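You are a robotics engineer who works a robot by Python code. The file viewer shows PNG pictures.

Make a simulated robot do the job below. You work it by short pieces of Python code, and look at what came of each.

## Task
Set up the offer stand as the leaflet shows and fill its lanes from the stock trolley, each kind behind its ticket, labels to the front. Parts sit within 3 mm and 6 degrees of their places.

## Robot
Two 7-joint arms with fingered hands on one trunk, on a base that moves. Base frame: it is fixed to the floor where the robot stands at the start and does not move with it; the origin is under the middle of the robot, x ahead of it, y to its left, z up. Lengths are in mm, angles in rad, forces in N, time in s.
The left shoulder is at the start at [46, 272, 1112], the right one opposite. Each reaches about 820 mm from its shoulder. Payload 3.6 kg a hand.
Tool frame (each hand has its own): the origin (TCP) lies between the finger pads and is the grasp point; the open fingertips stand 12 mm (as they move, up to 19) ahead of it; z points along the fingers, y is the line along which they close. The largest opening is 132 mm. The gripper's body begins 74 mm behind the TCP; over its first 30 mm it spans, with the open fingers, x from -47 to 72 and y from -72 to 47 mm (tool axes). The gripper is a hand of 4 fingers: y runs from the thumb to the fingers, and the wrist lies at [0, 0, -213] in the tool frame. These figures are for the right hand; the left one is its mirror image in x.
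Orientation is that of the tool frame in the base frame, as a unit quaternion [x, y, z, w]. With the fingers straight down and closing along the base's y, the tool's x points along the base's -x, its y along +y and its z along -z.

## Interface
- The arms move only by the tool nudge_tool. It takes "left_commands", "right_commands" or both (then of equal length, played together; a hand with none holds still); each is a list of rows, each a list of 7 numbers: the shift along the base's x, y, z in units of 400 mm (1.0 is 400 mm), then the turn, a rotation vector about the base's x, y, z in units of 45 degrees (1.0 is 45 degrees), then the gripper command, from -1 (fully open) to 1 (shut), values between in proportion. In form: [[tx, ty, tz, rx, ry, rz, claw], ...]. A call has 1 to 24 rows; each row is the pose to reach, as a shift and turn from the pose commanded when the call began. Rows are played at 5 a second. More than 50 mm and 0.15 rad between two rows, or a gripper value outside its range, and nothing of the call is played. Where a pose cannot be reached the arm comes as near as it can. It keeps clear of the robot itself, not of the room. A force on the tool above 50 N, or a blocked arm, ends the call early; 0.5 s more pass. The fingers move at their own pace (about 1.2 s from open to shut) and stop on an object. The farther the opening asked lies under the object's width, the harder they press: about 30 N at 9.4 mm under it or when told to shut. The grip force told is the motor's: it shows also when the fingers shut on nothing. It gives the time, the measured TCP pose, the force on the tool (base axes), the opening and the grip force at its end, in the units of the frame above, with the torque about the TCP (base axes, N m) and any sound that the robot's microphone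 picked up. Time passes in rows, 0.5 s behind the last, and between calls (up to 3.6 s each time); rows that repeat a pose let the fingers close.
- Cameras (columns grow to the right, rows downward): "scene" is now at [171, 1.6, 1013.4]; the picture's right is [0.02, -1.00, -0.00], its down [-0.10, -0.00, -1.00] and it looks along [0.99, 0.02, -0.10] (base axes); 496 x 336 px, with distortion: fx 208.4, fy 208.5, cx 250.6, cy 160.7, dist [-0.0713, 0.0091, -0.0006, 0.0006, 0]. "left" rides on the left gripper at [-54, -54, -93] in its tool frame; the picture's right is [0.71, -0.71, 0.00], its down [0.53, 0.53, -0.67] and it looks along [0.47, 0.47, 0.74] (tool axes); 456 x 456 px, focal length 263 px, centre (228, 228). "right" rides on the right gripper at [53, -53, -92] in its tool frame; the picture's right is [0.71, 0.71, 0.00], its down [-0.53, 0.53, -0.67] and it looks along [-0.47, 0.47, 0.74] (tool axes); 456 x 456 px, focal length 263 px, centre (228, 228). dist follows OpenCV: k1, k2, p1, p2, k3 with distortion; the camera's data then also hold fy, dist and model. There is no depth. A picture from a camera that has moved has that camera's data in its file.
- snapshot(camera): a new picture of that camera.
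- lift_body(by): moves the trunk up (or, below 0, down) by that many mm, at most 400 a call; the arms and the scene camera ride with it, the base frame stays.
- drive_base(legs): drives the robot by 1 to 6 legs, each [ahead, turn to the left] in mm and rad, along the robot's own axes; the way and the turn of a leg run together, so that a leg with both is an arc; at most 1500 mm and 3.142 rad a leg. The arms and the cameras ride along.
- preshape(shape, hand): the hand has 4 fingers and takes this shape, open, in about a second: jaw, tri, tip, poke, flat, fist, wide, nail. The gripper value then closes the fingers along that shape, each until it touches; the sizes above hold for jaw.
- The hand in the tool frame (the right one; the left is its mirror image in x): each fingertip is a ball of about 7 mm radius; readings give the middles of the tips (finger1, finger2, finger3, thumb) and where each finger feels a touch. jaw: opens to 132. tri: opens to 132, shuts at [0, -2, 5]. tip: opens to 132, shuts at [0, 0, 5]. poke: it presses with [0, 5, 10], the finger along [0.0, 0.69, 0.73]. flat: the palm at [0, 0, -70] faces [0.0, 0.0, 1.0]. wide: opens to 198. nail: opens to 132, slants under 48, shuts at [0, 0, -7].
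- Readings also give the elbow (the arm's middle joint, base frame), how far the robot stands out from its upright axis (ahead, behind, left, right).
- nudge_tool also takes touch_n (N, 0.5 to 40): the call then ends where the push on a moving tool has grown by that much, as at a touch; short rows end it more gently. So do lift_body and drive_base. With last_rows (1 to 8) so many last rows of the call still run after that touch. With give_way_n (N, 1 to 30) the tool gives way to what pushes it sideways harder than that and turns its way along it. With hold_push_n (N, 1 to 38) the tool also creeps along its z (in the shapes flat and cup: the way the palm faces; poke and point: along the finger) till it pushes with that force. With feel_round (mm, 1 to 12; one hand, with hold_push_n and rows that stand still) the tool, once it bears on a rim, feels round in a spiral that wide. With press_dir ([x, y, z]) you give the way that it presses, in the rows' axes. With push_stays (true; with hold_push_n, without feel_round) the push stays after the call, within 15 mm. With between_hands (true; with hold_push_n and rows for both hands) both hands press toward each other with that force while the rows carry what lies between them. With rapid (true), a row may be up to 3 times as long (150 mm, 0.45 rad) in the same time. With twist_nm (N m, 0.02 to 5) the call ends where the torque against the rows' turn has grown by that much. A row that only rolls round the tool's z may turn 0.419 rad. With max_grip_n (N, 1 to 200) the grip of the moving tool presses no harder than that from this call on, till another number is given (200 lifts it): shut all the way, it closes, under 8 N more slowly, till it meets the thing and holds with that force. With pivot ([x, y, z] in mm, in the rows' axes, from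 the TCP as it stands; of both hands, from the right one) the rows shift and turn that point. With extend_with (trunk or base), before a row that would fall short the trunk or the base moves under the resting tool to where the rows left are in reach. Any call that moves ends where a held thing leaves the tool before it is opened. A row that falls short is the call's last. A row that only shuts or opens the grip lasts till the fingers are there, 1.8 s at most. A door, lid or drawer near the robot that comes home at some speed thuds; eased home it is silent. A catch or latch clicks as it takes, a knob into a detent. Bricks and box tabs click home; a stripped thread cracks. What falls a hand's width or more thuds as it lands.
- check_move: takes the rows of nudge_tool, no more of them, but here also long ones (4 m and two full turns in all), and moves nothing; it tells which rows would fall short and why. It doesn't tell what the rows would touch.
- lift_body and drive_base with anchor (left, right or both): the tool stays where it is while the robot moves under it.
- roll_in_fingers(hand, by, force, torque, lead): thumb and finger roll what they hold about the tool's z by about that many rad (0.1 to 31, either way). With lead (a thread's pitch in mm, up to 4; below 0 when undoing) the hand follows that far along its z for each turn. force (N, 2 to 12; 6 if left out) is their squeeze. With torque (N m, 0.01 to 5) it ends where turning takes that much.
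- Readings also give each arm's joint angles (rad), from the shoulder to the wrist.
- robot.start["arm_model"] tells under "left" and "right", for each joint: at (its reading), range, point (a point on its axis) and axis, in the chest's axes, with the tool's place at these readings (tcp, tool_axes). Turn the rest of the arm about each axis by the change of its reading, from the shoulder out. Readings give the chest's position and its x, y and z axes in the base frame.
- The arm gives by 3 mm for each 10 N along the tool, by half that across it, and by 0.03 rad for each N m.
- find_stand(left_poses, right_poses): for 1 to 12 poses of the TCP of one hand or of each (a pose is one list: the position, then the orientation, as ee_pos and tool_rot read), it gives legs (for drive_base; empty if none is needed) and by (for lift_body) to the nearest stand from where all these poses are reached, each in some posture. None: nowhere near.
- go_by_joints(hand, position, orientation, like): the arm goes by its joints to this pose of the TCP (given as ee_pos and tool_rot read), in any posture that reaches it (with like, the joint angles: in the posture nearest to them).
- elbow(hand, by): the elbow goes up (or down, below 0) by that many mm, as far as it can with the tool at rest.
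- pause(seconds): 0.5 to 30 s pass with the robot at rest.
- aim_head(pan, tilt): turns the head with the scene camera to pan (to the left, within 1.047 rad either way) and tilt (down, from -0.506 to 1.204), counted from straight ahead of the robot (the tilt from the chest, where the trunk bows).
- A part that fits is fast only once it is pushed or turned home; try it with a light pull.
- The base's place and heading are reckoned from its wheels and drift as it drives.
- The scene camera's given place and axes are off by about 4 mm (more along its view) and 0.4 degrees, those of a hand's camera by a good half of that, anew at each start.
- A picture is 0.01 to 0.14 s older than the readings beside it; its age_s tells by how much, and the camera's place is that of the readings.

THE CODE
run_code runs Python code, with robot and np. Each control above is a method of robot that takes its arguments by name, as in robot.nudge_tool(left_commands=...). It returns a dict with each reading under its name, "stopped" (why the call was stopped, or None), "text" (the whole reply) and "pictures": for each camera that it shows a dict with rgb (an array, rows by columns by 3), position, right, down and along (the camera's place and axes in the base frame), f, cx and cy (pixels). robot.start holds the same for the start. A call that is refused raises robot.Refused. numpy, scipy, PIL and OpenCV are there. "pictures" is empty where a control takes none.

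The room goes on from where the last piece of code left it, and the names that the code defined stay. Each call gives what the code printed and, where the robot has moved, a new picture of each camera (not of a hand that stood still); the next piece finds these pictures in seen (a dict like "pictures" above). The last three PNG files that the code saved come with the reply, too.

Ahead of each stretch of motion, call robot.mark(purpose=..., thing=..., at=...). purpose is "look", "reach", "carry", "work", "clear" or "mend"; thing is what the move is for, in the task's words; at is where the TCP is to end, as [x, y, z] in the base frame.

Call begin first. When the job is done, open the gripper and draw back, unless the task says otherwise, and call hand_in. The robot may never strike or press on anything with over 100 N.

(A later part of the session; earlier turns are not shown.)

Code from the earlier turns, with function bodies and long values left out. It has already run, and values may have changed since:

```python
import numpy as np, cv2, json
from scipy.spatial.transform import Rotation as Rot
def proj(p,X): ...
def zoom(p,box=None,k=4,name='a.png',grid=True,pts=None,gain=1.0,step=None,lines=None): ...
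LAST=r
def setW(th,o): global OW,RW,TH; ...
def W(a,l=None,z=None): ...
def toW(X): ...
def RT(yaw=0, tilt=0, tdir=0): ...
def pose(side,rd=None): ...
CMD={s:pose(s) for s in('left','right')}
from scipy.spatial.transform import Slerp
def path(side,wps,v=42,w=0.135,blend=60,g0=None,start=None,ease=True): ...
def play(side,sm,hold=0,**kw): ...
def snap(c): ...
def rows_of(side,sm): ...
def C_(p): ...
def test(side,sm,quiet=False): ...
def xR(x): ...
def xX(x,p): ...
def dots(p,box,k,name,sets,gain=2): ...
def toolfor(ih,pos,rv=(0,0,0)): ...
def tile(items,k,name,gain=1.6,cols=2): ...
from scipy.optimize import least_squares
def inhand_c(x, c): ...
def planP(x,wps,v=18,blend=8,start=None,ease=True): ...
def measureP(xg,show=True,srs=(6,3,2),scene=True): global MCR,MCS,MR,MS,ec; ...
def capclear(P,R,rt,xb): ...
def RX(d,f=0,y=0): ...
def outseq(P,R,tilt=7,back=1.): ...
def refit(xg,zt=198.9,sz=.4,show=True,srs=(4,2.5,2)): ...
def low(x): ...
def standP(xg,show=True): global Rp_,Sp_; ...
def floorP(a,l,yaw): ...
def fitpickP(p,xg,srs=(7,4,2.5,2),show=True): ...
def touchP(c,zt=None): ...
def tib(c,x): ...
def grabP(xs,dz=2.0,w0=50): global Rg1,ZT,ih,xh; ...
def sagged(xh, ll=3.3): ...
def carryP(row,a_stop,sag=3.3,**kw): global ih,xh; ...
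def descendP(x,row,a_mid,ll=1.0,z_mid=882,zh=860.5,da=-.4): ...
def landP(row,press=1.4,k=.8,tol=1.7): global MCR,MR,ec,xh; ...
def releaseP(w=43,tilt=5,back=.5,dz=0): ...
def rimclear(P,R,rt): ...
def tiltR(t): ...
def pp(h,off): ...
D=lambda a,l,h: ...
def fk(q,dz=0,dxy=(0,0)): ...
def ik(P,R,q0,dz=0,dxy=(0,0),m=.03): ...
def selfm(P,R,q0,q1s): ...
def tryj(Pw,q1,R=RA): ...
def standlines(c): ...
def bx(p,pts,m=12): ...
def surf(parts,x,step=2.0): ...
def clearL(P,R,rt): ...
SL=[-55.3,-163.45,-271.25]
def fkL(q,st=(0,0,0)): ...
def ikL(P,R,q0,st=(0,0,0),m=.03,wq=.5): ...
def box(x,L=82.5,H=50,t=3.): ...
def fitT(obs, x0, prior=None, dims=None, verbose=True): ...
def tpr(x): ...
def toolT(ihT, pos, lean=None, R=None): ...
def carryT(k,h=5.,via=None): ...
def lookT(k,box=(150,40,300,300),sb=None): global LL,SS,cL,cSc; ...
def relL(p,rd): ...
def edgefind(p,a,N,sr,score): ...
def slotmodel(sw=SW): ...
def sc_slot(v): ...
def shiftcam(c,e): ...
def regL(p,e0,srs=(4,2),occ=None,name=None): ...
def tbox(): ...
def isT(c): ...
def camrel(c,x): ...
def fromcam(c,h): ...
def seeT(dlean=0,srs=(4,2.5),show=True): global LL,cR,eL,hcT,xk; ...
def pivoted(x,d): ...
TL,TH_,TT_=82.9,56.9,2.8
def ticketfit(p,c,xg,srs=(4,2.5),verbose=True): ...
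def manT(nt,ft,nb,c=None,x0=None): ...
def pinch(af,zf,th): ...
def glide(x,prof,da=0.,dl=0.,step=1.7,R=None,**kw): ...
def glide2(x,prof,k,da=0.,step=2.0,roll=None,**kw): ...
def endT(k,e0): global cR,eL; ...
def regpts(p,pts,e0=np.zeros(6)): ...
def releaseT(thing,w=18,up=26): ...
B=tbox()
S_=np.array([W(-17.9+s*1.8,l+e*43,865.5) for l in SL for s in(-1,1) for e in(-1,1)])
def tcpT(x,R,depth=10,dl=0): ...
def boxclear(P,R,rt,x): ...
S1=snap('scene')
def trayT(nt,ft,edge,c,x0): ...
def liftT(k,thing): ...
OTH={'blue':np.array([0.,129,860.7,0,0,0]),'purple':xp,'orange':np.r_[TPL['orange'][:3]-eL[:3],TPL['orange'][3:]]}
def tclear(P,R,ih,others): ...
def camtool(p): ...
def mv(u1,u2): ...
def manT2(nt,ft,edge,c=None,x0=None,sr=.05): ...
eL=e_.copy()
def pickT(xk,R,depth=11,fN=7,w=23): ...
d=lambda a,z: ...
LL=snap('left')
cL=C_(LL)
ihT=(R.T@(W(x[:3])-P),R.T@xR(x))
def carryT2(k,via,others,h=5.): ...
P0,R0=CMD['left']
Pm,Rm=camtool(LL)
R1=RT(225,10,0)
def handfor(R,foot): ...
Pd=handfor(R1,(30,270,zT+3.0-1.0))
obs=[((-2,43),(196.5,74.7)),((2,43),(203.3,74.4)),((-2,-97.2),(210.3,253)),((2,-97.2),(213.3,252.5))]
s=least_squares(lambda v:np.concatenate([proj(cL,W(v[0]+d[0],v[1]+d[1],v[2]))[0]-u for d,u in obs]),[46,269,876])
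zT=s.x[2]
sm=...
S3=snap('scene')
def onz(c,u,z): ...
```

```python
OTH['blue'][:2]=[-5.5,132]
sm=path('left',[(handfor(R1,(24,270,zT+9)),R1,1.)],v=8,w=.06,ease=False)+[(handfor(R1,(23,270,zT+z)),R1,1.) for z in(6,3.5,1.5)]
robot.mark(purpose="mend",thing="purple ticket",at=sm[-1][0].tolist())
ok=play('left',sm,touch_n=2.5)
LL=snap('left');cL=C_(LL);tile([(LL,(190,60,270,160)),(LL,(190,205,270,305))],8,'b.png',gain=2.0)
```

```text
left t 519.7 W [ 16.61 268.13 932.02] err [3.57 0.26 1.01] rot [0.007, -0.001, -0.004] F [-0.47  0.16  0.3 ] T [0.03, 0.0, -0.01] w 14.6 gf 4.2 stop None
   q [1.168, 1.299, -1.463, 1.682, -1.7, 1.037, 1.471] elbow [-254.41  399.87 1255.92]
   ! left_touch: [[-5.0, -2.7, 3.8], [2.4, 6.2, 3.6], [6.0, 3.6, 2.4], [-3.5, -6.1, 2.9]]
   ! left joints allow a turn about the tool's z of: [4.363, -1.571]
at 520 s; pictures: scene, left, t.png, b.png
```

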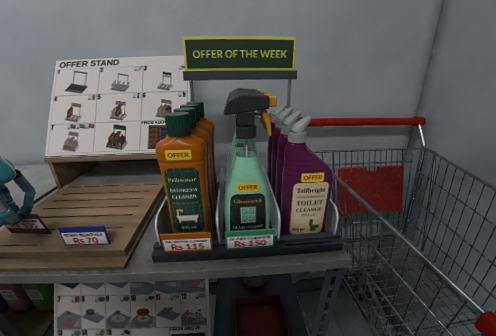

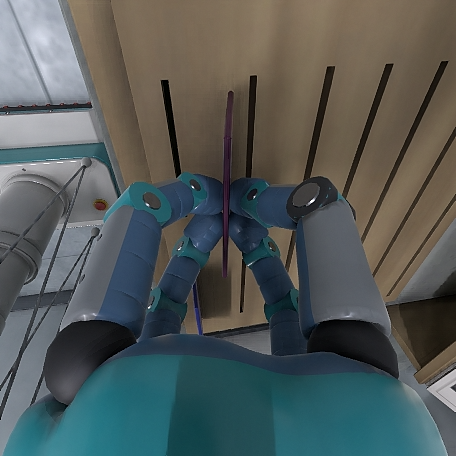

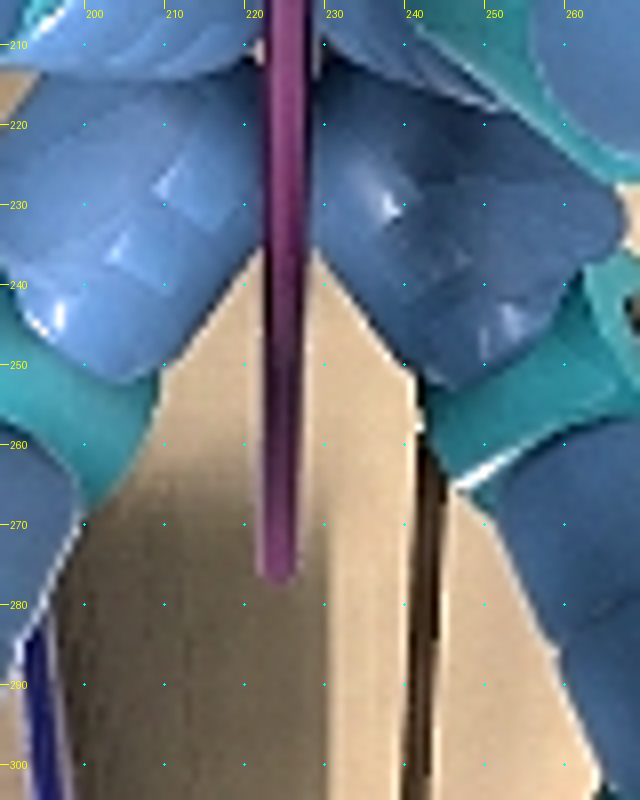

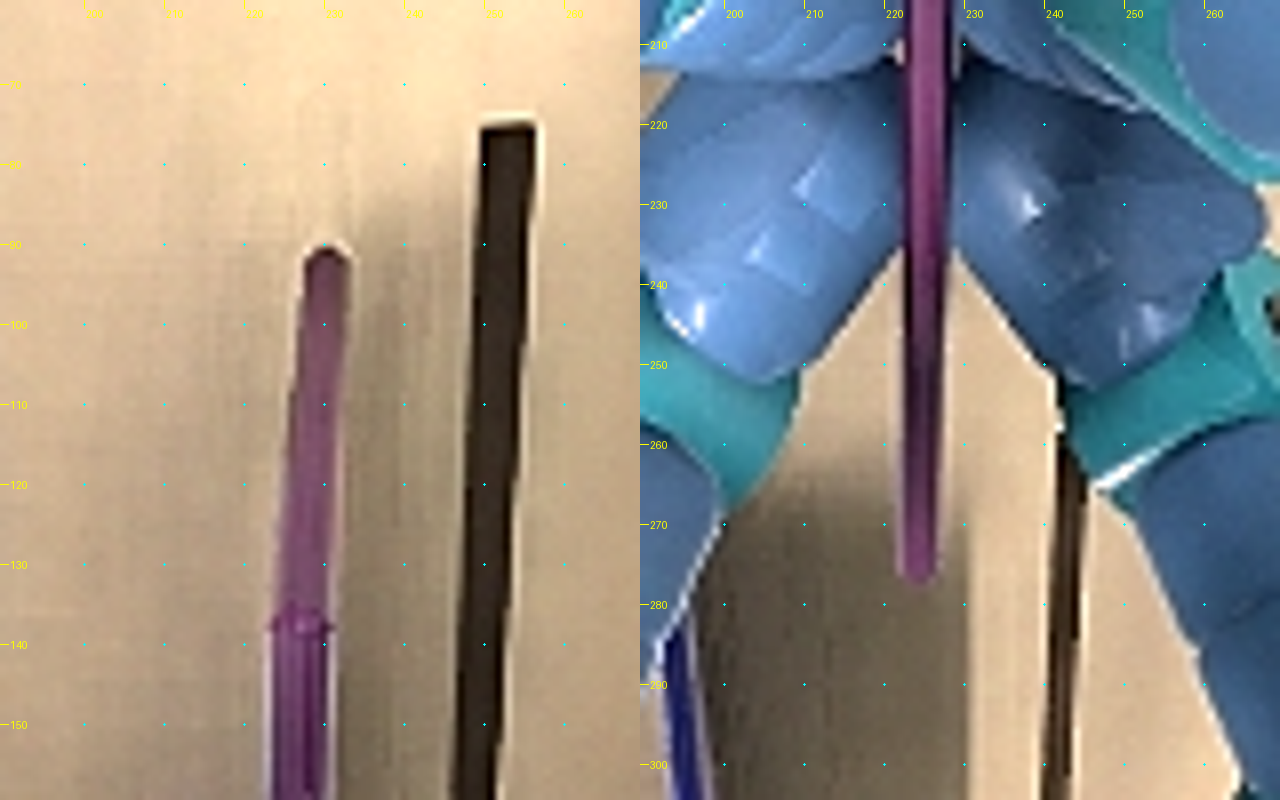

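```python
x=manT((223,231.2,136.5),(221.7,226.7,277.5),(227.5,233,90.3),c=cL,x0=np.array([24,269,877,0,-.15,0.]))
P,R=camtool(LL);top=(R.T@(xX(x,[0,0,TH_])-P));print('top in tool',top.round(1))
dist=(x[2]-zT)+(top[2]+6.0)+.8;print('slide',dist);dist=float(np.clip(dist,4,9))
P,R=CMD['left'];dn=-xR(x)[:,2];dn=RW@np.array([(dn@RW)[0],0,(dn@RW)[2]])
ok=play('left',[(P+dn*s,R,1.) for s in np.linspace(0,dist,6)[1:]],max_grip_n=2,touch_n=7)
P,R=CMD['left']
ok=play('left',[(P,R,1.)]*4,max_grip_n=7)
LL=snap('left');cL=C_(LL);tile([(LL,(190,60,270,160)),(LL,(190,205,270,305))],8,'b.png',gain=2.0)
```

```text
ticket [ 26.73 267.84 877.22] rot(deg) [  1.19 -11.61  -1.29] [] sd [0.27 0.29 0.42] [0.21 0.27 0.2 ] res [ 0.3 -0.2 -0.3  0.2  0.1 -0.1 -0.1  0.2  0.1 -0.2 -0.1  0.1]
top in tool [ 0.3  2.1 -1.1]
slide 7.304618344879733
left t 521.0 W [ 17.31 267.69 923.22] err [ 2.8  -0.18 -0.63] rot [0.007, -0.001, -0.002] F [ 0.6  -0.73 -0.2 ] T [0.03, -0.01, 0.0] w 14.7 gf 2.1 stop None
   q [1.155, 1.285, -1.466, 1.67, -1.71, 1.025, 1.473] elbow [-253.42  399.34 1250.42]
   ! left_touch: [-, [3.7, 7.2, 3.2], [6.0, 3.8, 5.6], -]
   ! left joints allow a turn about the tool's z of: [4.363, -1.571]
left t 522.1 W [ 17.69 267.56 923.62] err [ 3.18 -0.31 -0.23] rot [0.008, -0.004, -0.002] F [0.41 0.92 0.  ] T [-0.01, -0.02, -0.02] w 12.6 gf 4.6 stop None
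   q [1.155, 1.285, -1.466, 1.67, -1.712, 1.025, 1.475] elbow [-253.42  399.34 1250.42]
   ! left_touch: [[-5.5, -2.4, 2.7], [3.1, 5.8, 2.2], [6.2, 4.4, 5.9], [-4.5, -7.2, 4.4]]
   ! left joints allow a turn about the tool's z of: [4.363, -1.571]
at 522 s; pictures: scene, left, t.png, b.png
```

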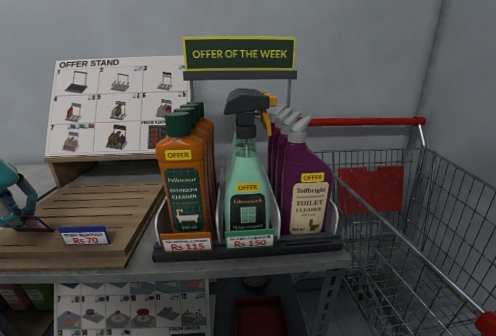

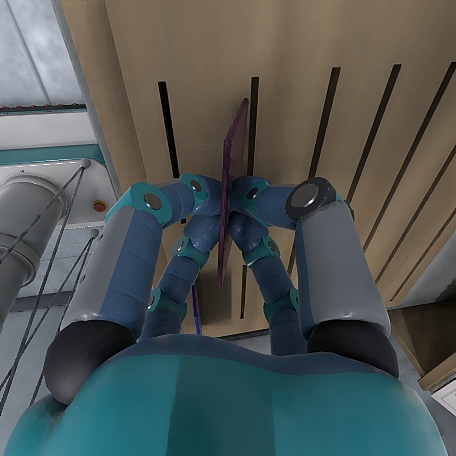

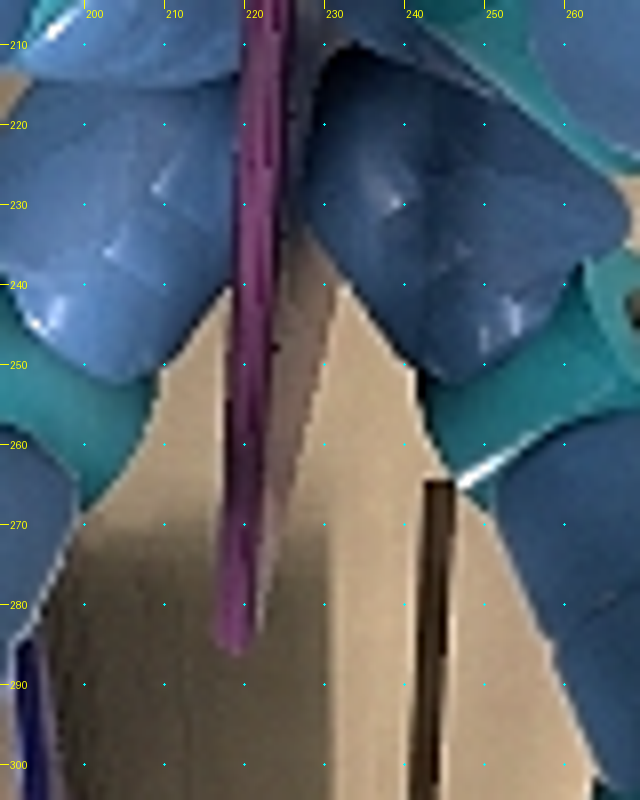

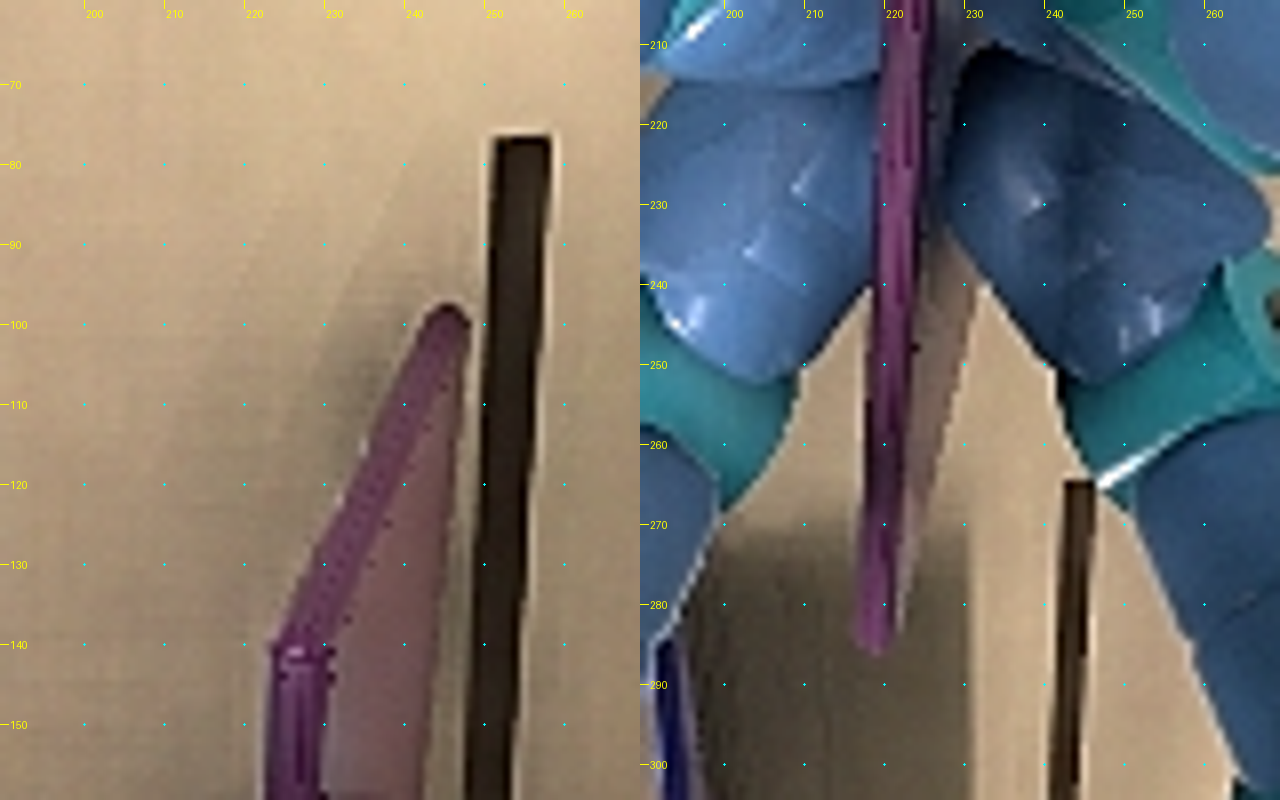

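```python
x=manT((223,231.3,140),(216,221.5,286.3),(242.5,248.3,97.5),c=cL,x0=np.array([33,269,876,0,-.35,0.]))
P,R=camtool(LL);top=(R.T@(xX(x,[0,0,TH_])-P));print('top in tool',top.round(1),LAST['left_fingertips']);print(np.array([toW(p) for p in xX(x,B)]).round(1))
```

```text
ticket [ 32.36 264.58 876.4 ] rot(deg) [ -0.91 -19.47  -3.37] [] sd [0.26 0.3  0.39] [0.21 0.27 0.19] res [ 0.3 -0.8 -0.3  0.8  0.5 -0.7 -0.4  0.7  0.3 -0.5 -0.3  0.5]
top in tool [-0.9  3.  -5.9] [[-8.7, 0.5, 4.4], [0.3, 8.8, 2.5], [9.8, -0.3, 3.9], [0.1, -10.4, 4.0]]
[[ 28.5 223.3 876.2]
 [  9.6 224.7 929.8]
 [ 33.5 306.  875.7]
 [ 14.6 307.5 929.3]
 [ 31.2 223.1 877.1]
 [ 12.2 224.6 930.7]
 [ 36.2 305.9 876.6]
 [ 17.2 307.3 930.3]]
at 522 s; pictures: none, as the robot has not moved
```

```python
P0,R0=CMD['left'];R2=RX(0,0,-1.5)@RT(225,19.5,0);sl=Slerp([0,1],Rot.from_matrix([R0,R2]));pv=P0+4*R0[:,2]
sm=[(pv-4*sl(u).as_matrix()[:,2],sl(u).as_matrix(),1.) for u in(.25,.6,.9,1)]
Pe=sm[-1][0];sm+=[(Pe+RW@np.array([a,0,z]),R2,1.) for a,z in((-.5,2),(-3,8),(-9,16))]
robot.mark(purpose="carry",thing="purple ticket",at=W(-25,SL[2],906).tolist())
ok=play('left',sm,max_grip_n=9)
LL=snap('left');cL=C_(LL);tile([(LL,(190,60,270,160)),(LL,(190,205,270,305))],8,'b.png',gain=2.0)
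```

```text
left t 524.1 W [  7.66 269.41 941.12] err [2.79 1.51 1.43] rot [0.002, -0.001, -0.0] F [-1.14 -0.25  0.4 ] T [-0.02, -0.0, -0.05] w 12.3 gf 6.1 stop None
   q [1.112, 1.405, -1.445, 1.864, -1.904, 0.899, 1.614] elbow [-284.6   416.83 1262.02]
   ! left_touch: [[-4.8, -1.9, 3.3], [3.8, 5.6, 3.0], [6.2, 1.8, 3.8], [-3.7, -6.6, 4.3]]
   ! left joints allow a turn about the tool's z of: [4.712, -1.396]
at 524 s; pictures: scene, left, t.png, b.png
```

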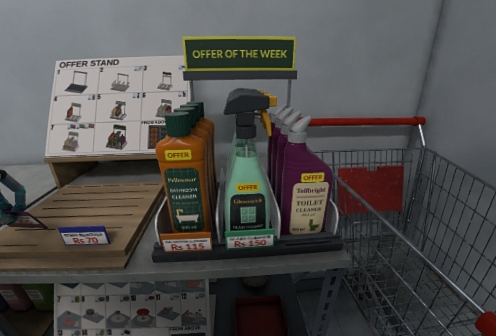

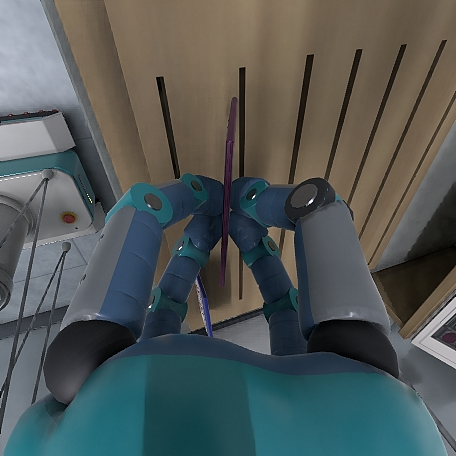

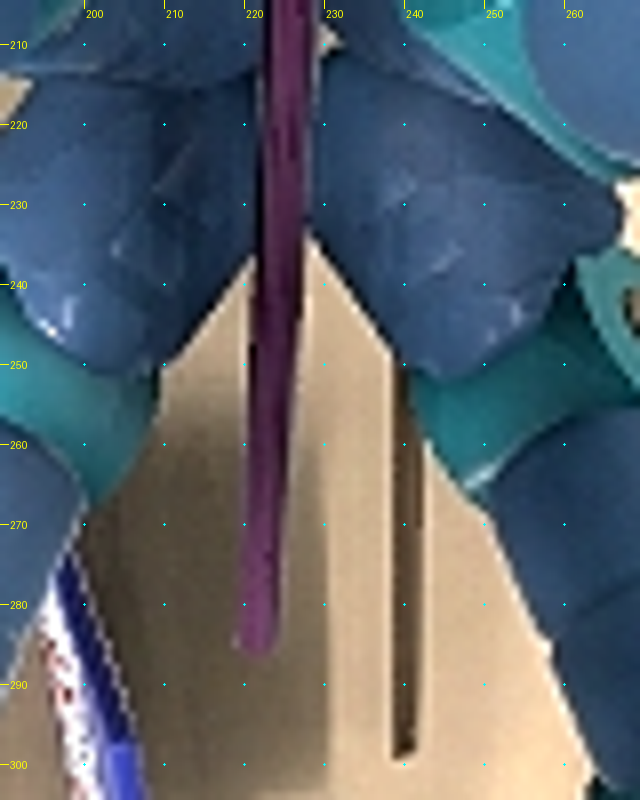

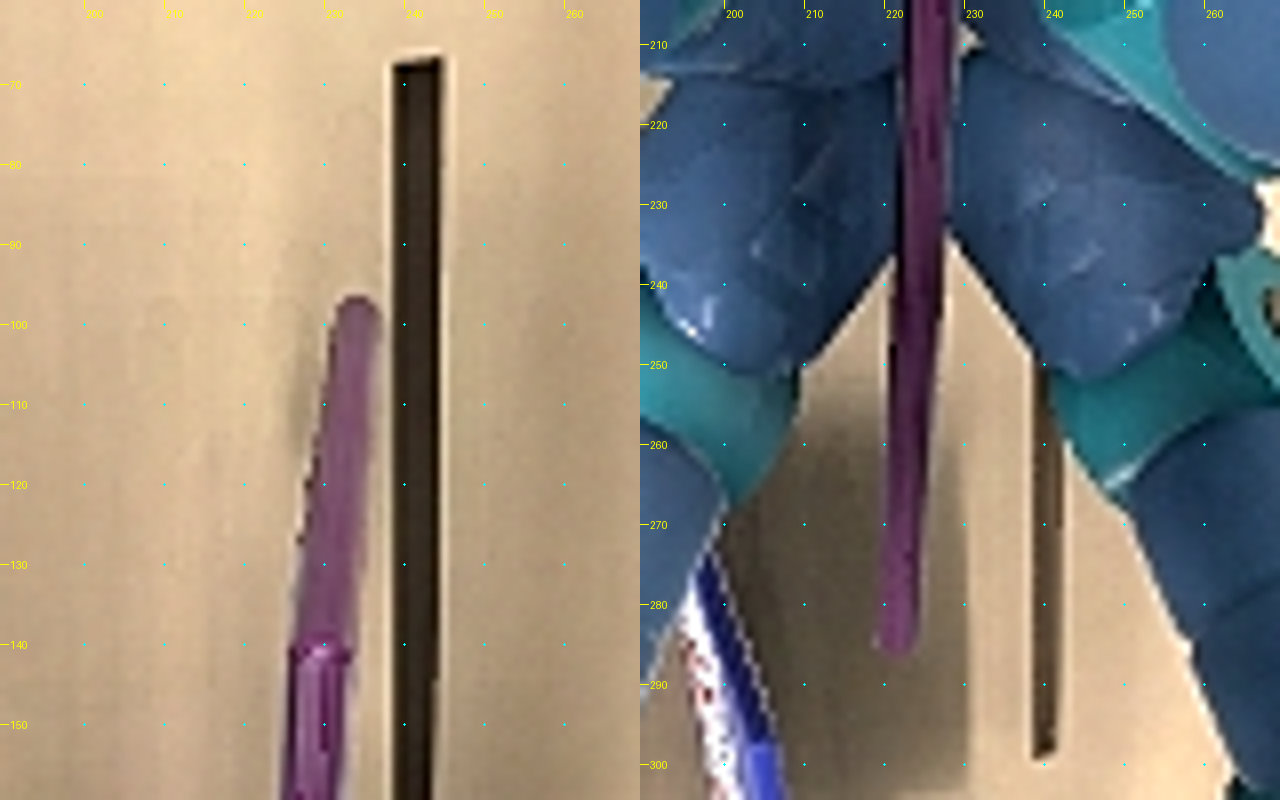

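```python
x=manT((225.2,233.3,139.5),(218.7,224.2,286.5),(231.2,237,96.5),c=cL,x0=np.array([24,266,893,0,-.35,0.]))
P,R=camtool(LL);ihT=(R.T@(W(x[:3])-P),R.T@xR(x));print(ihT[0].round(1),'top',(R.T@(xX(x,[0,0,TH_])-P)).round(1))
for tl in(12,14,16,18,19.5):
    Rr=RT(225,tl,0);Pp=tcpT(np.array([-17.9,SL[2],852.6,0,-.02,0]),Rr,10);print(tl,clearL(Pp,Rr,13.5),clearL(Pp-RW[:,0],Rr,18.5),clearL(Pp-RW[:,0]*2+[0,0,25],Rr,18.5))
```

```text
ticket [ 25.66 264.41 893.95] rot(deg) [ -1.23 -22.39  -4.45] [] sd [0.27 0.3  0.38] [0.21 0.26 0.19] res [ 0.1 -0.4 -0.1  0.4  0.4 -0.3 -0.3  0.3  0.3 -0.3 -0.3  0.3]
[ 2.8  1.3 50.9] top [-0.1  2.1 -5.9]
12 (-1.7, -0.7) (-2.4, 0.3) (-1.5, 4.8)
14 (-0.1, 2.4) (-0.9, 3.4) (0.1, 8.0)
16 (1.5, 5.6) (0.7, 6.6) (1.7, 11.2)
18 (3.0, 8.8) (1.4, 9.8) (2.4, 14.4)
19.5 (3.5, 11.2) (1.9, 12.2) (2.9, 16.8)
at 524 s; pictures: none, as the robot has not moved
```

```python
def carryT2(k,via,others,h=5.,lean=15):
    Ph,Rh=toolT(ihT,np.array([-17.9-.3,SL[k],865.5+h])-eL[:3],lean=lean);P0,R0=CMD['left'];ph=toW(Ph)
    wps=[(W(*v),(R0 if i==0 else Rh),1.) for i,v in enumerate(via)]+[(W(ph[0]-22,ph[1]+6,ph[2]+20),Rh,1.),(Ph,Rh,1.)]
    sm=path('left',wps,v=[26]+[40]*(len(wps)-2)+[13],blend=[25]+[35]*(len(wps)-3)+[16])
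    print('foot',[toW(P+R@ihT[0]).round().tolist() for P,R,_ in sm]);print('hand/bottles',[min(clearL(P+RW@eL[:3],R,13.5)) for P,R,_ in sm])
    print('ticket/tickets',[tclear(P,R,ihT,others) for P,R,_ in sm]);print('hand/tickets',[min(boxclear(P,R,13.5,o) for o in others) for P,R,_ in sm])
    print('tool z',(RW.T@Rh)[:,2].round(3),toW(Ph));t=test('left',sm)
    return sm if t.startswith('every') else None
sm=carryT2(2,[(-52,235,964),(-66,20,962),(-66,-150,958)],list(OTH.values()),h=6.5)
```

```text
foot [[13.0, 259.0, 896.0], [-8.0, 247.0, 905.0], [-26.0, 233.0, 913.0], [-37.0, 200.0, 916.0], [-41.0, 162.0, 915.0], [-44.0, 124.0, 914.0], [-48.0, 86.0, 914.0], [-51.0, 48.0, 913.0], [-54.0, 10.0, 912.0], [-54.0, -28.0, 911.0], [-54.0, -67.0, 910.0], [-54.0, -105.0, 910.0], [-54.0, -143.0, 908.0], [-51.0, -181.0, 905.0], [-48.0, -219.0, 901.0], [-45.0, -257.0, 896.0], [-36.0, -269.0, 888.0], [-27.0, -272.0, 880.0], [-22.0, -273.0, 876.0]]
hand/bottles [240.9, 233.8, 222.9, 193.0, 157.2, 122.8, 90.7, 62.7, 43.9, 39.3, 42.5, 42.9, 41.6, 42.6, 33.8, 28.6, 20.0, 11.2, 6.9]
ticket/tickets [43.6, 31.0, 27.5, 30.4, 31.6, 34.1, 38.3, 30.6, 25.0, 25.1, 24.9, 25.0, 25.1, 23.4, 20.5, 19.7, 22.8, 23.3, 24.4]
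hand/tickets [69.6, 67.7, 66.0, 55.0, 52.7, 53.9, 55.6, 64.0, 50.4, 47.2, 46.0, 45.8, 44.0, 40.1, 35.5, 46.8, 47.8, 44.7, 44.1]
tool z [ 0.21  0.03 -0.98] [ -34.16 -271.52  925.21]
19 rows: left hand would fall short: row 17, 18, 19 (row 17: the arm would meet the robot's body; short by 3.0 mm and 0.0 rad; the last pose is in reach with the trunk moved by -350.0 mm; with extend_with the robot looks for a place from which the rows are in reach)
at 524 s; pictures: scene
```

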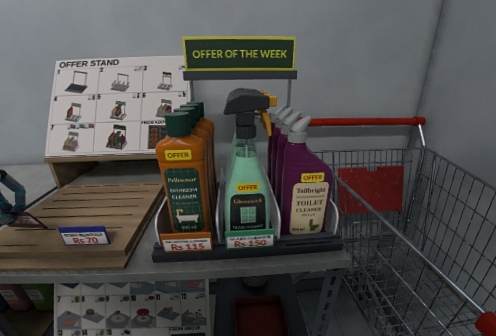

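```python
import io,contextlib
for ln in(16.5,18,20,22):
    with contextlib.redirect_stdout(io.StringIO()):
        s_=carryT2(2,[(-52,235,964),(-66,20,962),(-66,-150,958)],list(OTH.values()),h=6.5,lean=ln)
    print(ln,s_ is not None)
    if s_:
        Ph,Rh,_=s_[-1];Rf=RX(0,0,0)@Rot.from_rotvec(-RW[:,1]*np.radians(22.4-ln)).as_matrix()@Rh
        Pf=tcpT(np.r_[np.array([-17.9,SL[2],849])-eL[:3],0,0,0],Rf,10)
        print((RW.T@Rf)[:,2].round(2),toW(Pf));test('left',s_+[(Ph-[0,0,9],Rh,1.),(Pf,Rf,1.),(Pf+[0,0,30],Rf,1.)])
```

```text
16.5 False
18 False
20 False
22 False
at 524 s; pictures: scene
```

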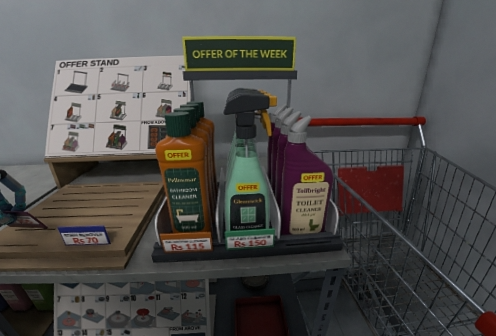

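```python
P0,R0=CMD['left']
def poseT(foot,lean,roll,yaw=0):
    return toolfor(ihT,np.array(foot)-eL[:3],(Rot.from_rotvec([np.radians(roll),0,0])*Rot.from_rotvec([0,-np.radians(lean),0])).as_rotvec())
def trial(lean,roll,tiltf=22.4):
    Ph,Rh=poseT((-18.2,SL[2],872+abs(roll)*.72),lean,roll);ph=toW(Ph)
    wps=[(W(-52,235,964),R0,1.),(W(-66,20,962),Rh,1.),(W(-66,-150,958),Rh,1.),(W(ph[0]-22,ph[1]+10,ph[2]+20),Rh,1.),(Ph,Rh,1.)]
    sm=path('left',wps,v=[26,40,40,40,13],blend=[25,35,35,16])
    _,Rf=poseT((0,0,0),tiltf,roll);Pf=tcpT(np.r_[np.array([-17.9,SL[2],849])-eL[:3],0,0,0],Rf,10)
    t=robot.check_move(left_commands=rows_of('left',sm+[(Ph-[0,0,9],Rh,1.),(Pf,Rf,1.),(Pf+[0,0,30],Rf,1.)]))['text']
    print(lean,roll,(RW.T@Rh)[:,2].round(2),len(sm),t.split('\n')[0][:200]);return sm
for ln,ro in((22,0),(22,-2),(22,-3),(22,-4),(18,-3),(18,-4),(18,-5),(15,-5)): trial(ln,ro)
print(toW(LAST['right_elbow']),toW(pose('right')[0]))
```

```text
22 0 [ 0.33  0.02 -0.94] 19 left hand would fall short: row 18, 19, 20, 21, 22 (row 18: the arm would meet the robot's body; short by 5.0 mm and 0.0 rad; the last pose is in reach with the trunk moved by -350.0 mm; with extend_w
22 -2 [ 0.33 -0.01 -0.94] 19 left hand would fall short: row 21, 22 (row 21: the arm would meet the robot's body; short by 19.0 mm and 0.0 rad; the last pose is in reach with the trunk moved by -50.0 mm; with extend_with the robo
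22 -3 [ 0.33 -0.02 -0.94] 19 left hand would fall short: row 21 (row 21: the arm would meet the robot's body; short by 11.0 mm and 0.0 rad; another posture of the arm reaches the last pose; with extend_with the robot looks for a 
22 -4 [ 0.33 -0.04 -0.94] 19 every row is in reach
18 -3 [ 0.26 -0.03 -0.96] 19 left hand would fall short: row 21 (row 21: the arm would meet the robot's body; short by 13.0 mm and 0.052 rad; another posture of the arm reaches the last pose; with extend_with the robot looks for 
18 -4 [ 0.26 -0.04 -0.96] 19 left hand would fall short: row 21 (row 21: the arm would meet the robot's body; short by 5.0 mm and 0.017 rad; another posture of the arm reaches the last pose; with extend_with the robot looks for a
18 -5 [ 0.26 -0.06 -0.96] 19 every row is in reach
15 -5 [ 0.21 -0.06 -0.98] 19 every row is in reach
[-326.07 -698.86 1321.02] [-143.08 -473.8  1129.22]
at 524 s; pictures: scene
```

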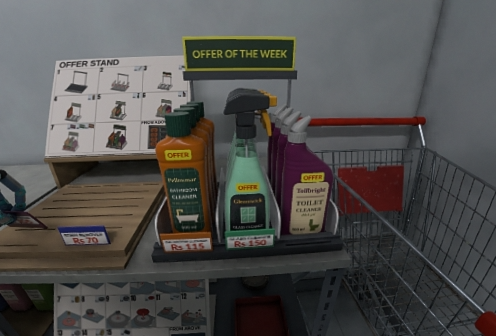

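```python
lean,roll=16,-5.5
Ph,Rh=poseT((-18.2,SL[2]-.5,875.5),lean,roll);ph=toW(Ph)
wps=[(W(-52,235,964),R0,1.),(W(-66,20,964),Rh,1.),(W(-66,-150,961),Rh,1.),(W(ph[0]-22,ph[1]+10,ph[2]+20),Rh,1.),(Ph,Rh,1.)]
sm=path('left',wps,v=[26,40,40,40,13],blend=[25,35,35,16])
_,Rf=poseT((0,0,0),22.4,roll);Pf=tcpT(np.r_[np.array([-17.9,SL[2]-1,849])-eL[:3],0,0,0],Rf,10)
t=robot.check_move(left_commands=rows_of('left',sm+[(Ph-[0,0,9],Rh,1.),(Pf,Rf,1.),(Pf+[0,0,30],Rf,1.)]))['text'];print(len(sm),t.split('\n')[0])
others=list(OTH.values())
c1_=[min(clearL(P+RW@eL[:3],R,13.5)) for P,R,_ in sm];c2_=[tclear(P,R,ihT,others) for P,R,_ in sm];c3_=[min(boxclear(P,R,13.5,o) for o in others) for P,R,_ in sm]
print(c1_,c2_,c3_,sep='\n');print([toW(P+R@(ihT[0]+ihT[1]@[0,TL/2,0])).round().tolist() for P,R,_ in sm])
if t.startswith('every') and min(c1_)>5 and min(c2_)>12:
    robot.mark(purpose="carry",thing="purple ticket",at=Pf.tolist())
    ok=play('left',sm)
    LL=snap('left');cL=C_(LL);SS=snap('scene');cSc=C_(SS)
    tile([(LL,(190,25,265,160)),(LL,(190,205,265,320))],8,'b.png',gain=2.6)
    print(proj(shiftcam(cL,eL),S_).round(1).tolist())
```

```text
19 every row is in reach
[240.9, 233.9, 223.1, 194.3, 159.3, 125.5, 93.8, 66.4, 46.5, 40.0, 42.4, 43.3, 42.7, 43.9, 36.2, 28.8, 20.7, 12.0, 7.8]
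[43.6, 31.1, 27.5, 30.3, 31.2, 33.6, 37.5, 29.2, 24.6, 24.5, 24.1, 24.0, 24.3, 22.5, 19.9, 19.1, 21.3, 22.0, 22.6]
[69.6, 67.7, 66.1, 55.5, 53.1, 54.5, 56.1, 63.9, 53.4, 49.4, 48.5, 47.5, 46.8, 43.0, 37.3, 44.3, 43.0, 40.3, 39.9]
[[16.0, 300.0, 896.0], [-4.0, 288.0, 905.0], [-23.0, 274.0, 913.0], [-34.0, 242.0, 915.0], [-38.0, 203.0, 914.0], [-42.0, 164.0, 913.0], [-46.0, 126.0, 913.0], [-50.0, 87.0, 912.0], [-53.0, 49.0, 911.0], [-53.0, 10.0, 910.0], [-53.0, -28.0, 910.0], [-53.0, -66.0, 909.0], [-53.0, -104.0, 908.0], [-51.0, -142.0, 905.0], [-48.0, -180.0, 900.0], [-43.0, -217.0, 895.0], [-35.0, -226.0, 887.0], [-27.0, -230.0, 879.0], [-22.0, -232.0, 875.0]]
left t 528.5 W [ -31.72 -265.56  929.32] err [3.3  1.74 1.21] rot [0.009, -0.003, -0.003] F [0.16 0.47 0.  ] T [-0.02, 0.01, 0.01] w 12.4 gf 6.3 stop None
   q [1.445, -0.045, -1.395, 1.098, -1.969, 1.321, 2.314] elbow [-149.74   24.28 1187.52]
   ! left_touch: [[-5.2, -1.4, 2.8], [2.6, 5.0, 3.5], [5.0, 3.6, 3.2], [-3.1, -6.6, 3.3]]
   ! left joints allow a turn about the tool's z of: [5.236, -0.698]
[[259.7, -712.9], [28.7, 4177.0], [278.9, -700.4], [-46.1, 4388.8], [224.3, 37.1], [245.3, -407.5], [231.7, 37.4], [259.8, -401.8], [216.1, 209.9], [221.9, 87.5], [220.8, 209.4], [228.6, 87.5]]
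at 528 s; pictures: scene, left, t.png, b.png
```

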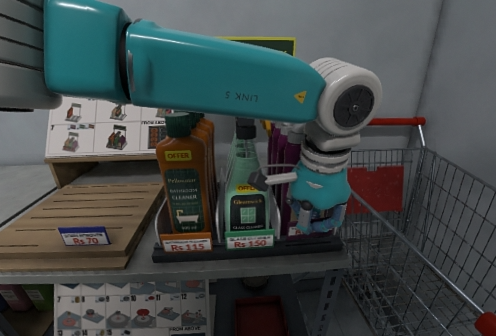

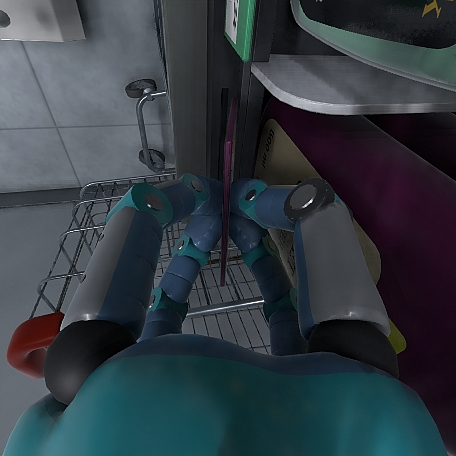

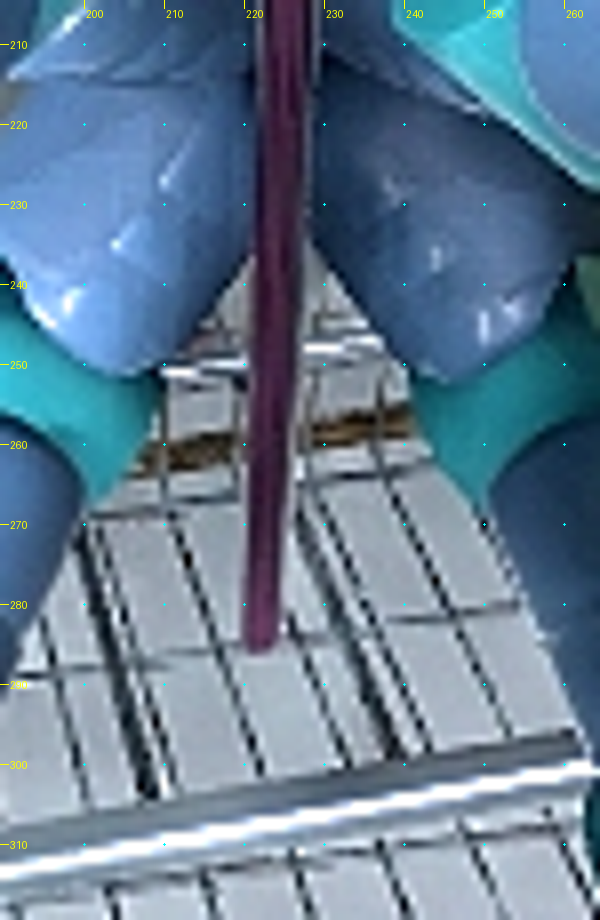

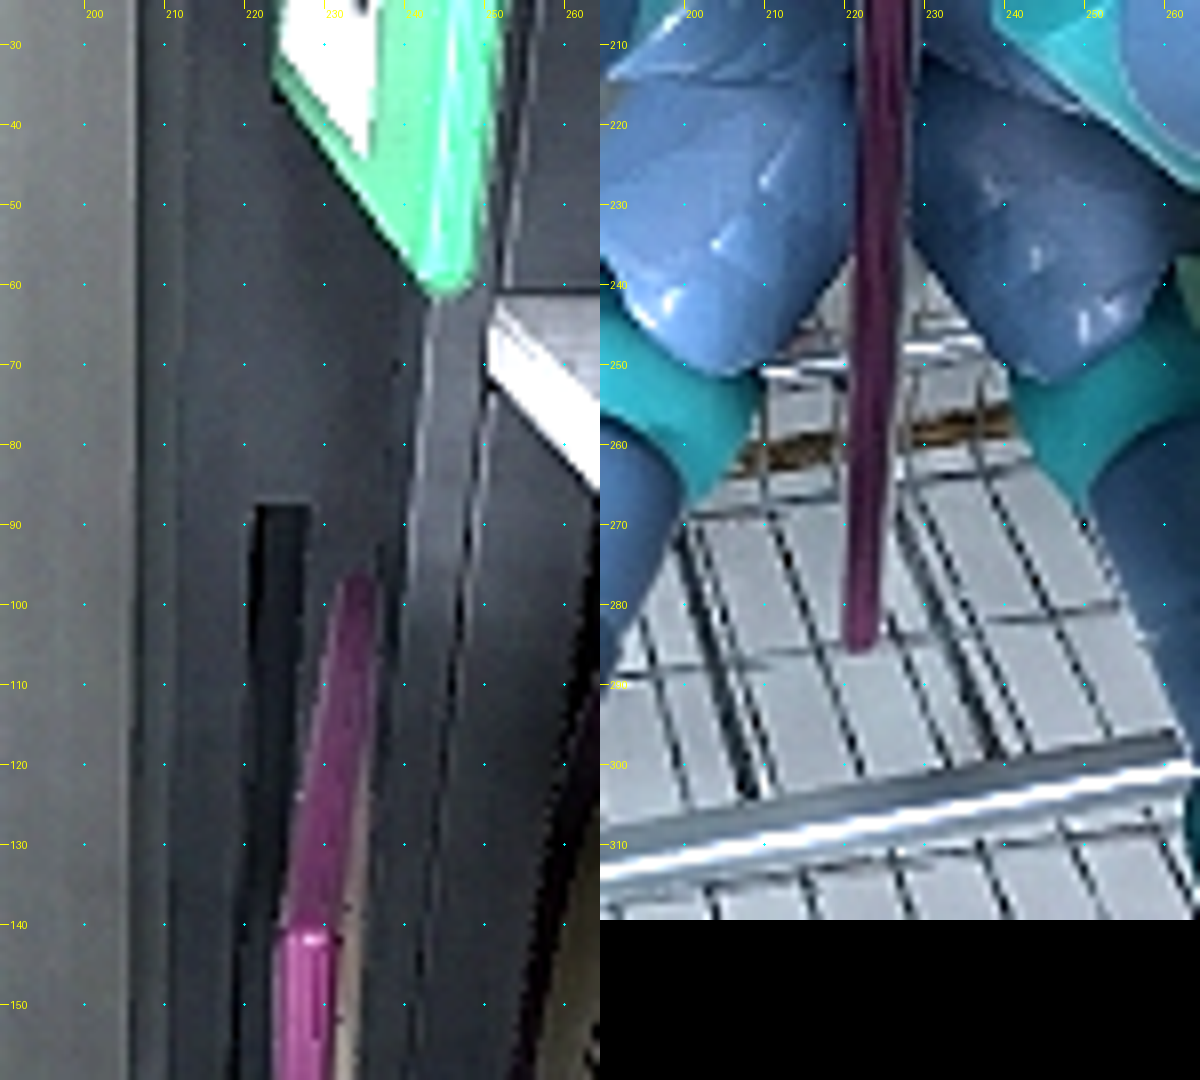

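```python
def regpts2(p,pts,lines,e0):
    c0=C_(p)
    def f(v):
        c=shiftcam(c0,v);r=list(((proj(c,np.array([W(*a,865.5) for a,_ in pts]))-np.array([u for _,u in pts]))/.5).ravel())
        for a,uv in lines:
            u=proj(c,np.array([W(a,-232,865.5),W(a,-290,865.5)]));e=u[1]-u[0];r+=list((np.atleast_2d(uv)-u[0])@np.array([-e[1],e[0]])/np.linalg.norm(e)/.4)
        return np.r_[r,(v[:3]-e0[:3])/1.3,(v[3:]-e0[3:])/[2.5,2.5,4]]
    s=least_squares(f,e0);print('reg',s.x.round(2),s.fun[:-6].round(1));return shiftcam(c0,s.x),s.x
g_=LL['rgb'].astype(float).mean(2)
for v in(95,110,130,150,168): print(v,g_[v-1:v+2,214:232].mean(0).round().astype(int).tolist())
cR,e_=regpts2(LL,[((-19.7,-206.45),(223.7,36.5)),((-19.7,-228.25),(221.3,87.7)),((-16.1,-228.25),(228.3,87.5))],[(-19.7,[(220,120),(218.5,150)])],eL)
xk=manT((224,232,140),(219.6,224.6,286.3),(231.7,237,95.7),x0=np.array([-16,SL[2],876,-.09,-.28,0.]))
print(np.array([toW(p) for p in xX(xk,B)]).round(1))
u=proj(cSc,W(-17.9,SL[2],885)[None])[0].astype(int);dots(SS,(u[0]-55,u[1]-35,u[0]+45,u[1]+30),10,'b.png',[(proj(cSc,xX(xk,B)),'cyan'),(proj(cSc,S_),'yellow')],gain=2.4)
```

```text
95 [25, 25, 25, 27, 27, 26, 31, 3, 0, 13, 12, 12, 9, 8, 24, 23, 23, 23]
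110 [22, 23, 24, 24, 24, 24, 24, 14, 10, 13, 12, 11, 8, 21, 22, 23, 46, 33]
130 [20, 20, 20, 20, 22, 22, 15, 7, 10, 10, 10, 5, 29, 36, 34, 33, 33, 29]
150 [20, 20, 19, 22, 20, 2, 16, 17, 17, 12, 45, 39, 60, 53, 58, 35, 46, 17]
168 [19, 19, 18, 22, 0, 11, 13, 13, 8, 22, 30, 51, 42, 51, 35, 43, 17, 50]
reg [ 4.35  1.63 -4.33  1.49 -0.36  2.11] [ 0.1  0.6  0.3 -0.5 -0.4 -0.2 -0.2  0.1]
ticket [ -14.25 -270.86  877.2 ] rot(deg) [ -4.73 -16.51   1.23] [] sd [0.27 0.31 0.37] [0.21 0.26 0.19] res [-0.1 -0.4  0.   0.4 -0.  -0.3  0.1  0.3 -0.2 -0.3  0.1  0.3]
[[ -15.2 -312.2  880.3]
 [ -31.4 -307.8  934.7]
 [ -16.  -229.6  873.3]
 [ -32.2 -225.2  927.7]
 [ -12.5 -312.1  881.1]
 [ -28.7 -307.7  935.5]
 [ -13.3 -229.5  874.1]
 [ -29.5 -225.1  928.5]]
at 528 s; pictures: b.png
```

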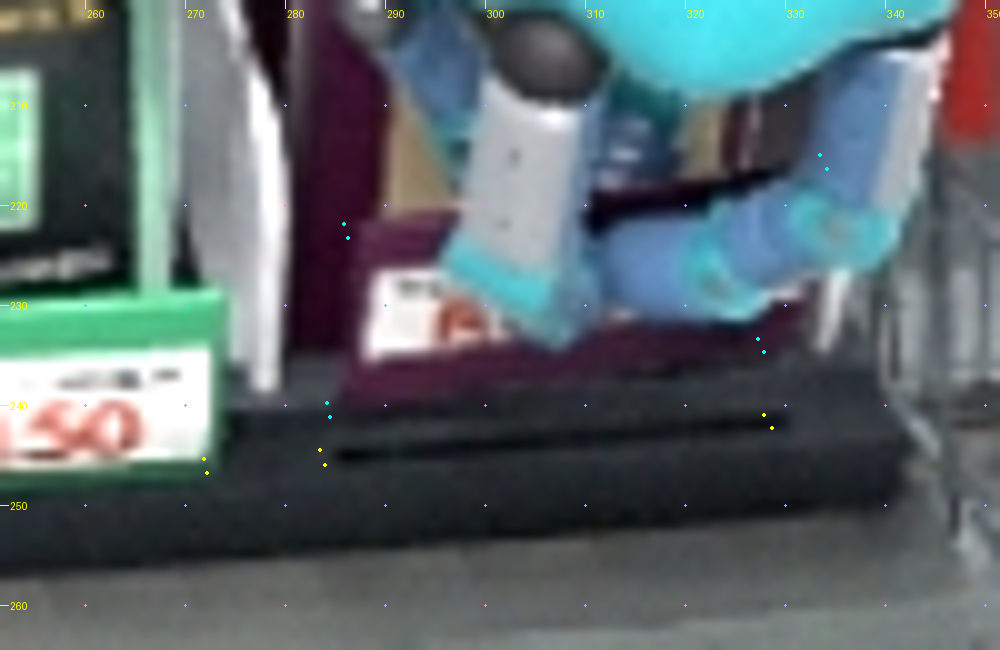

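```python
def corner(x): return toW(xX(x,[0,TL/2,0]))
def mvT(x,e,cn,dyaw=0,dtilt=0,droll=0):
    # commanded pose that takes the left bottom corner to cn with a small turn about it
    Pc,Rc=CMD['left'];Pm,_=camtool(LL);piv=xX(x,[0,TL/2,0])-RW@e[:3];dR=RX(droll,dtilt,dyaw)
    return Pc+(piv+dR@(Pm-piv)-Pm)+RW@(np.array(cn)-corner(x)),dR@Rc
P1,R1=mvT(xk,e_,(-18.2,-230.8,866.8),dyaw=-.55);P0,R0=CMD['left']
sm=[(P0+(P1-P0)*np.array([u,u,v]),R1,1.) for u,v in((.5,.2),(1,.5),(1,.8),(1,1))]
if test('left',sm).startswith('every'):
    ok=play('left',sm,touch_n=2.5)
    LL=snap('left');cL=C_(LL)
    tile([(LL,(195,25,260,160)),(LL,(190,205,255,320))],8,'b.png',gain=3)
    zoom(LL,(208,75,248,115),22,'a.png',gain=4.5)
```

```text
4 rows: every row is in reach
left t 529.8 W [ -36.49 -268.51  921.72] err [ 2.43 -0.1   0.51] rot [0.009, -0.005, -0.001] F [0.35 0.41 0.9 ] T [0.0, -0.02, 0.03] w 12.5 gf 6.5 stop None
   q [1.433, -0.054, -1.405, 1.1, -1.977, 1.311, 2.318] elbow [-154.19   19.12 1184.22]
   ! left_touch: [[-5.2, -1.4, 3.5], [2.5, 4.9, 2.3], [4.9, 2.6, 4.3], [-3.3, -6.0, 2.9]]
   ! left joints allow a turn about the tool's z of: [4.363, -0.698]
at 530 s; pictures: scene, left, t.png, b.png, a.png
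```

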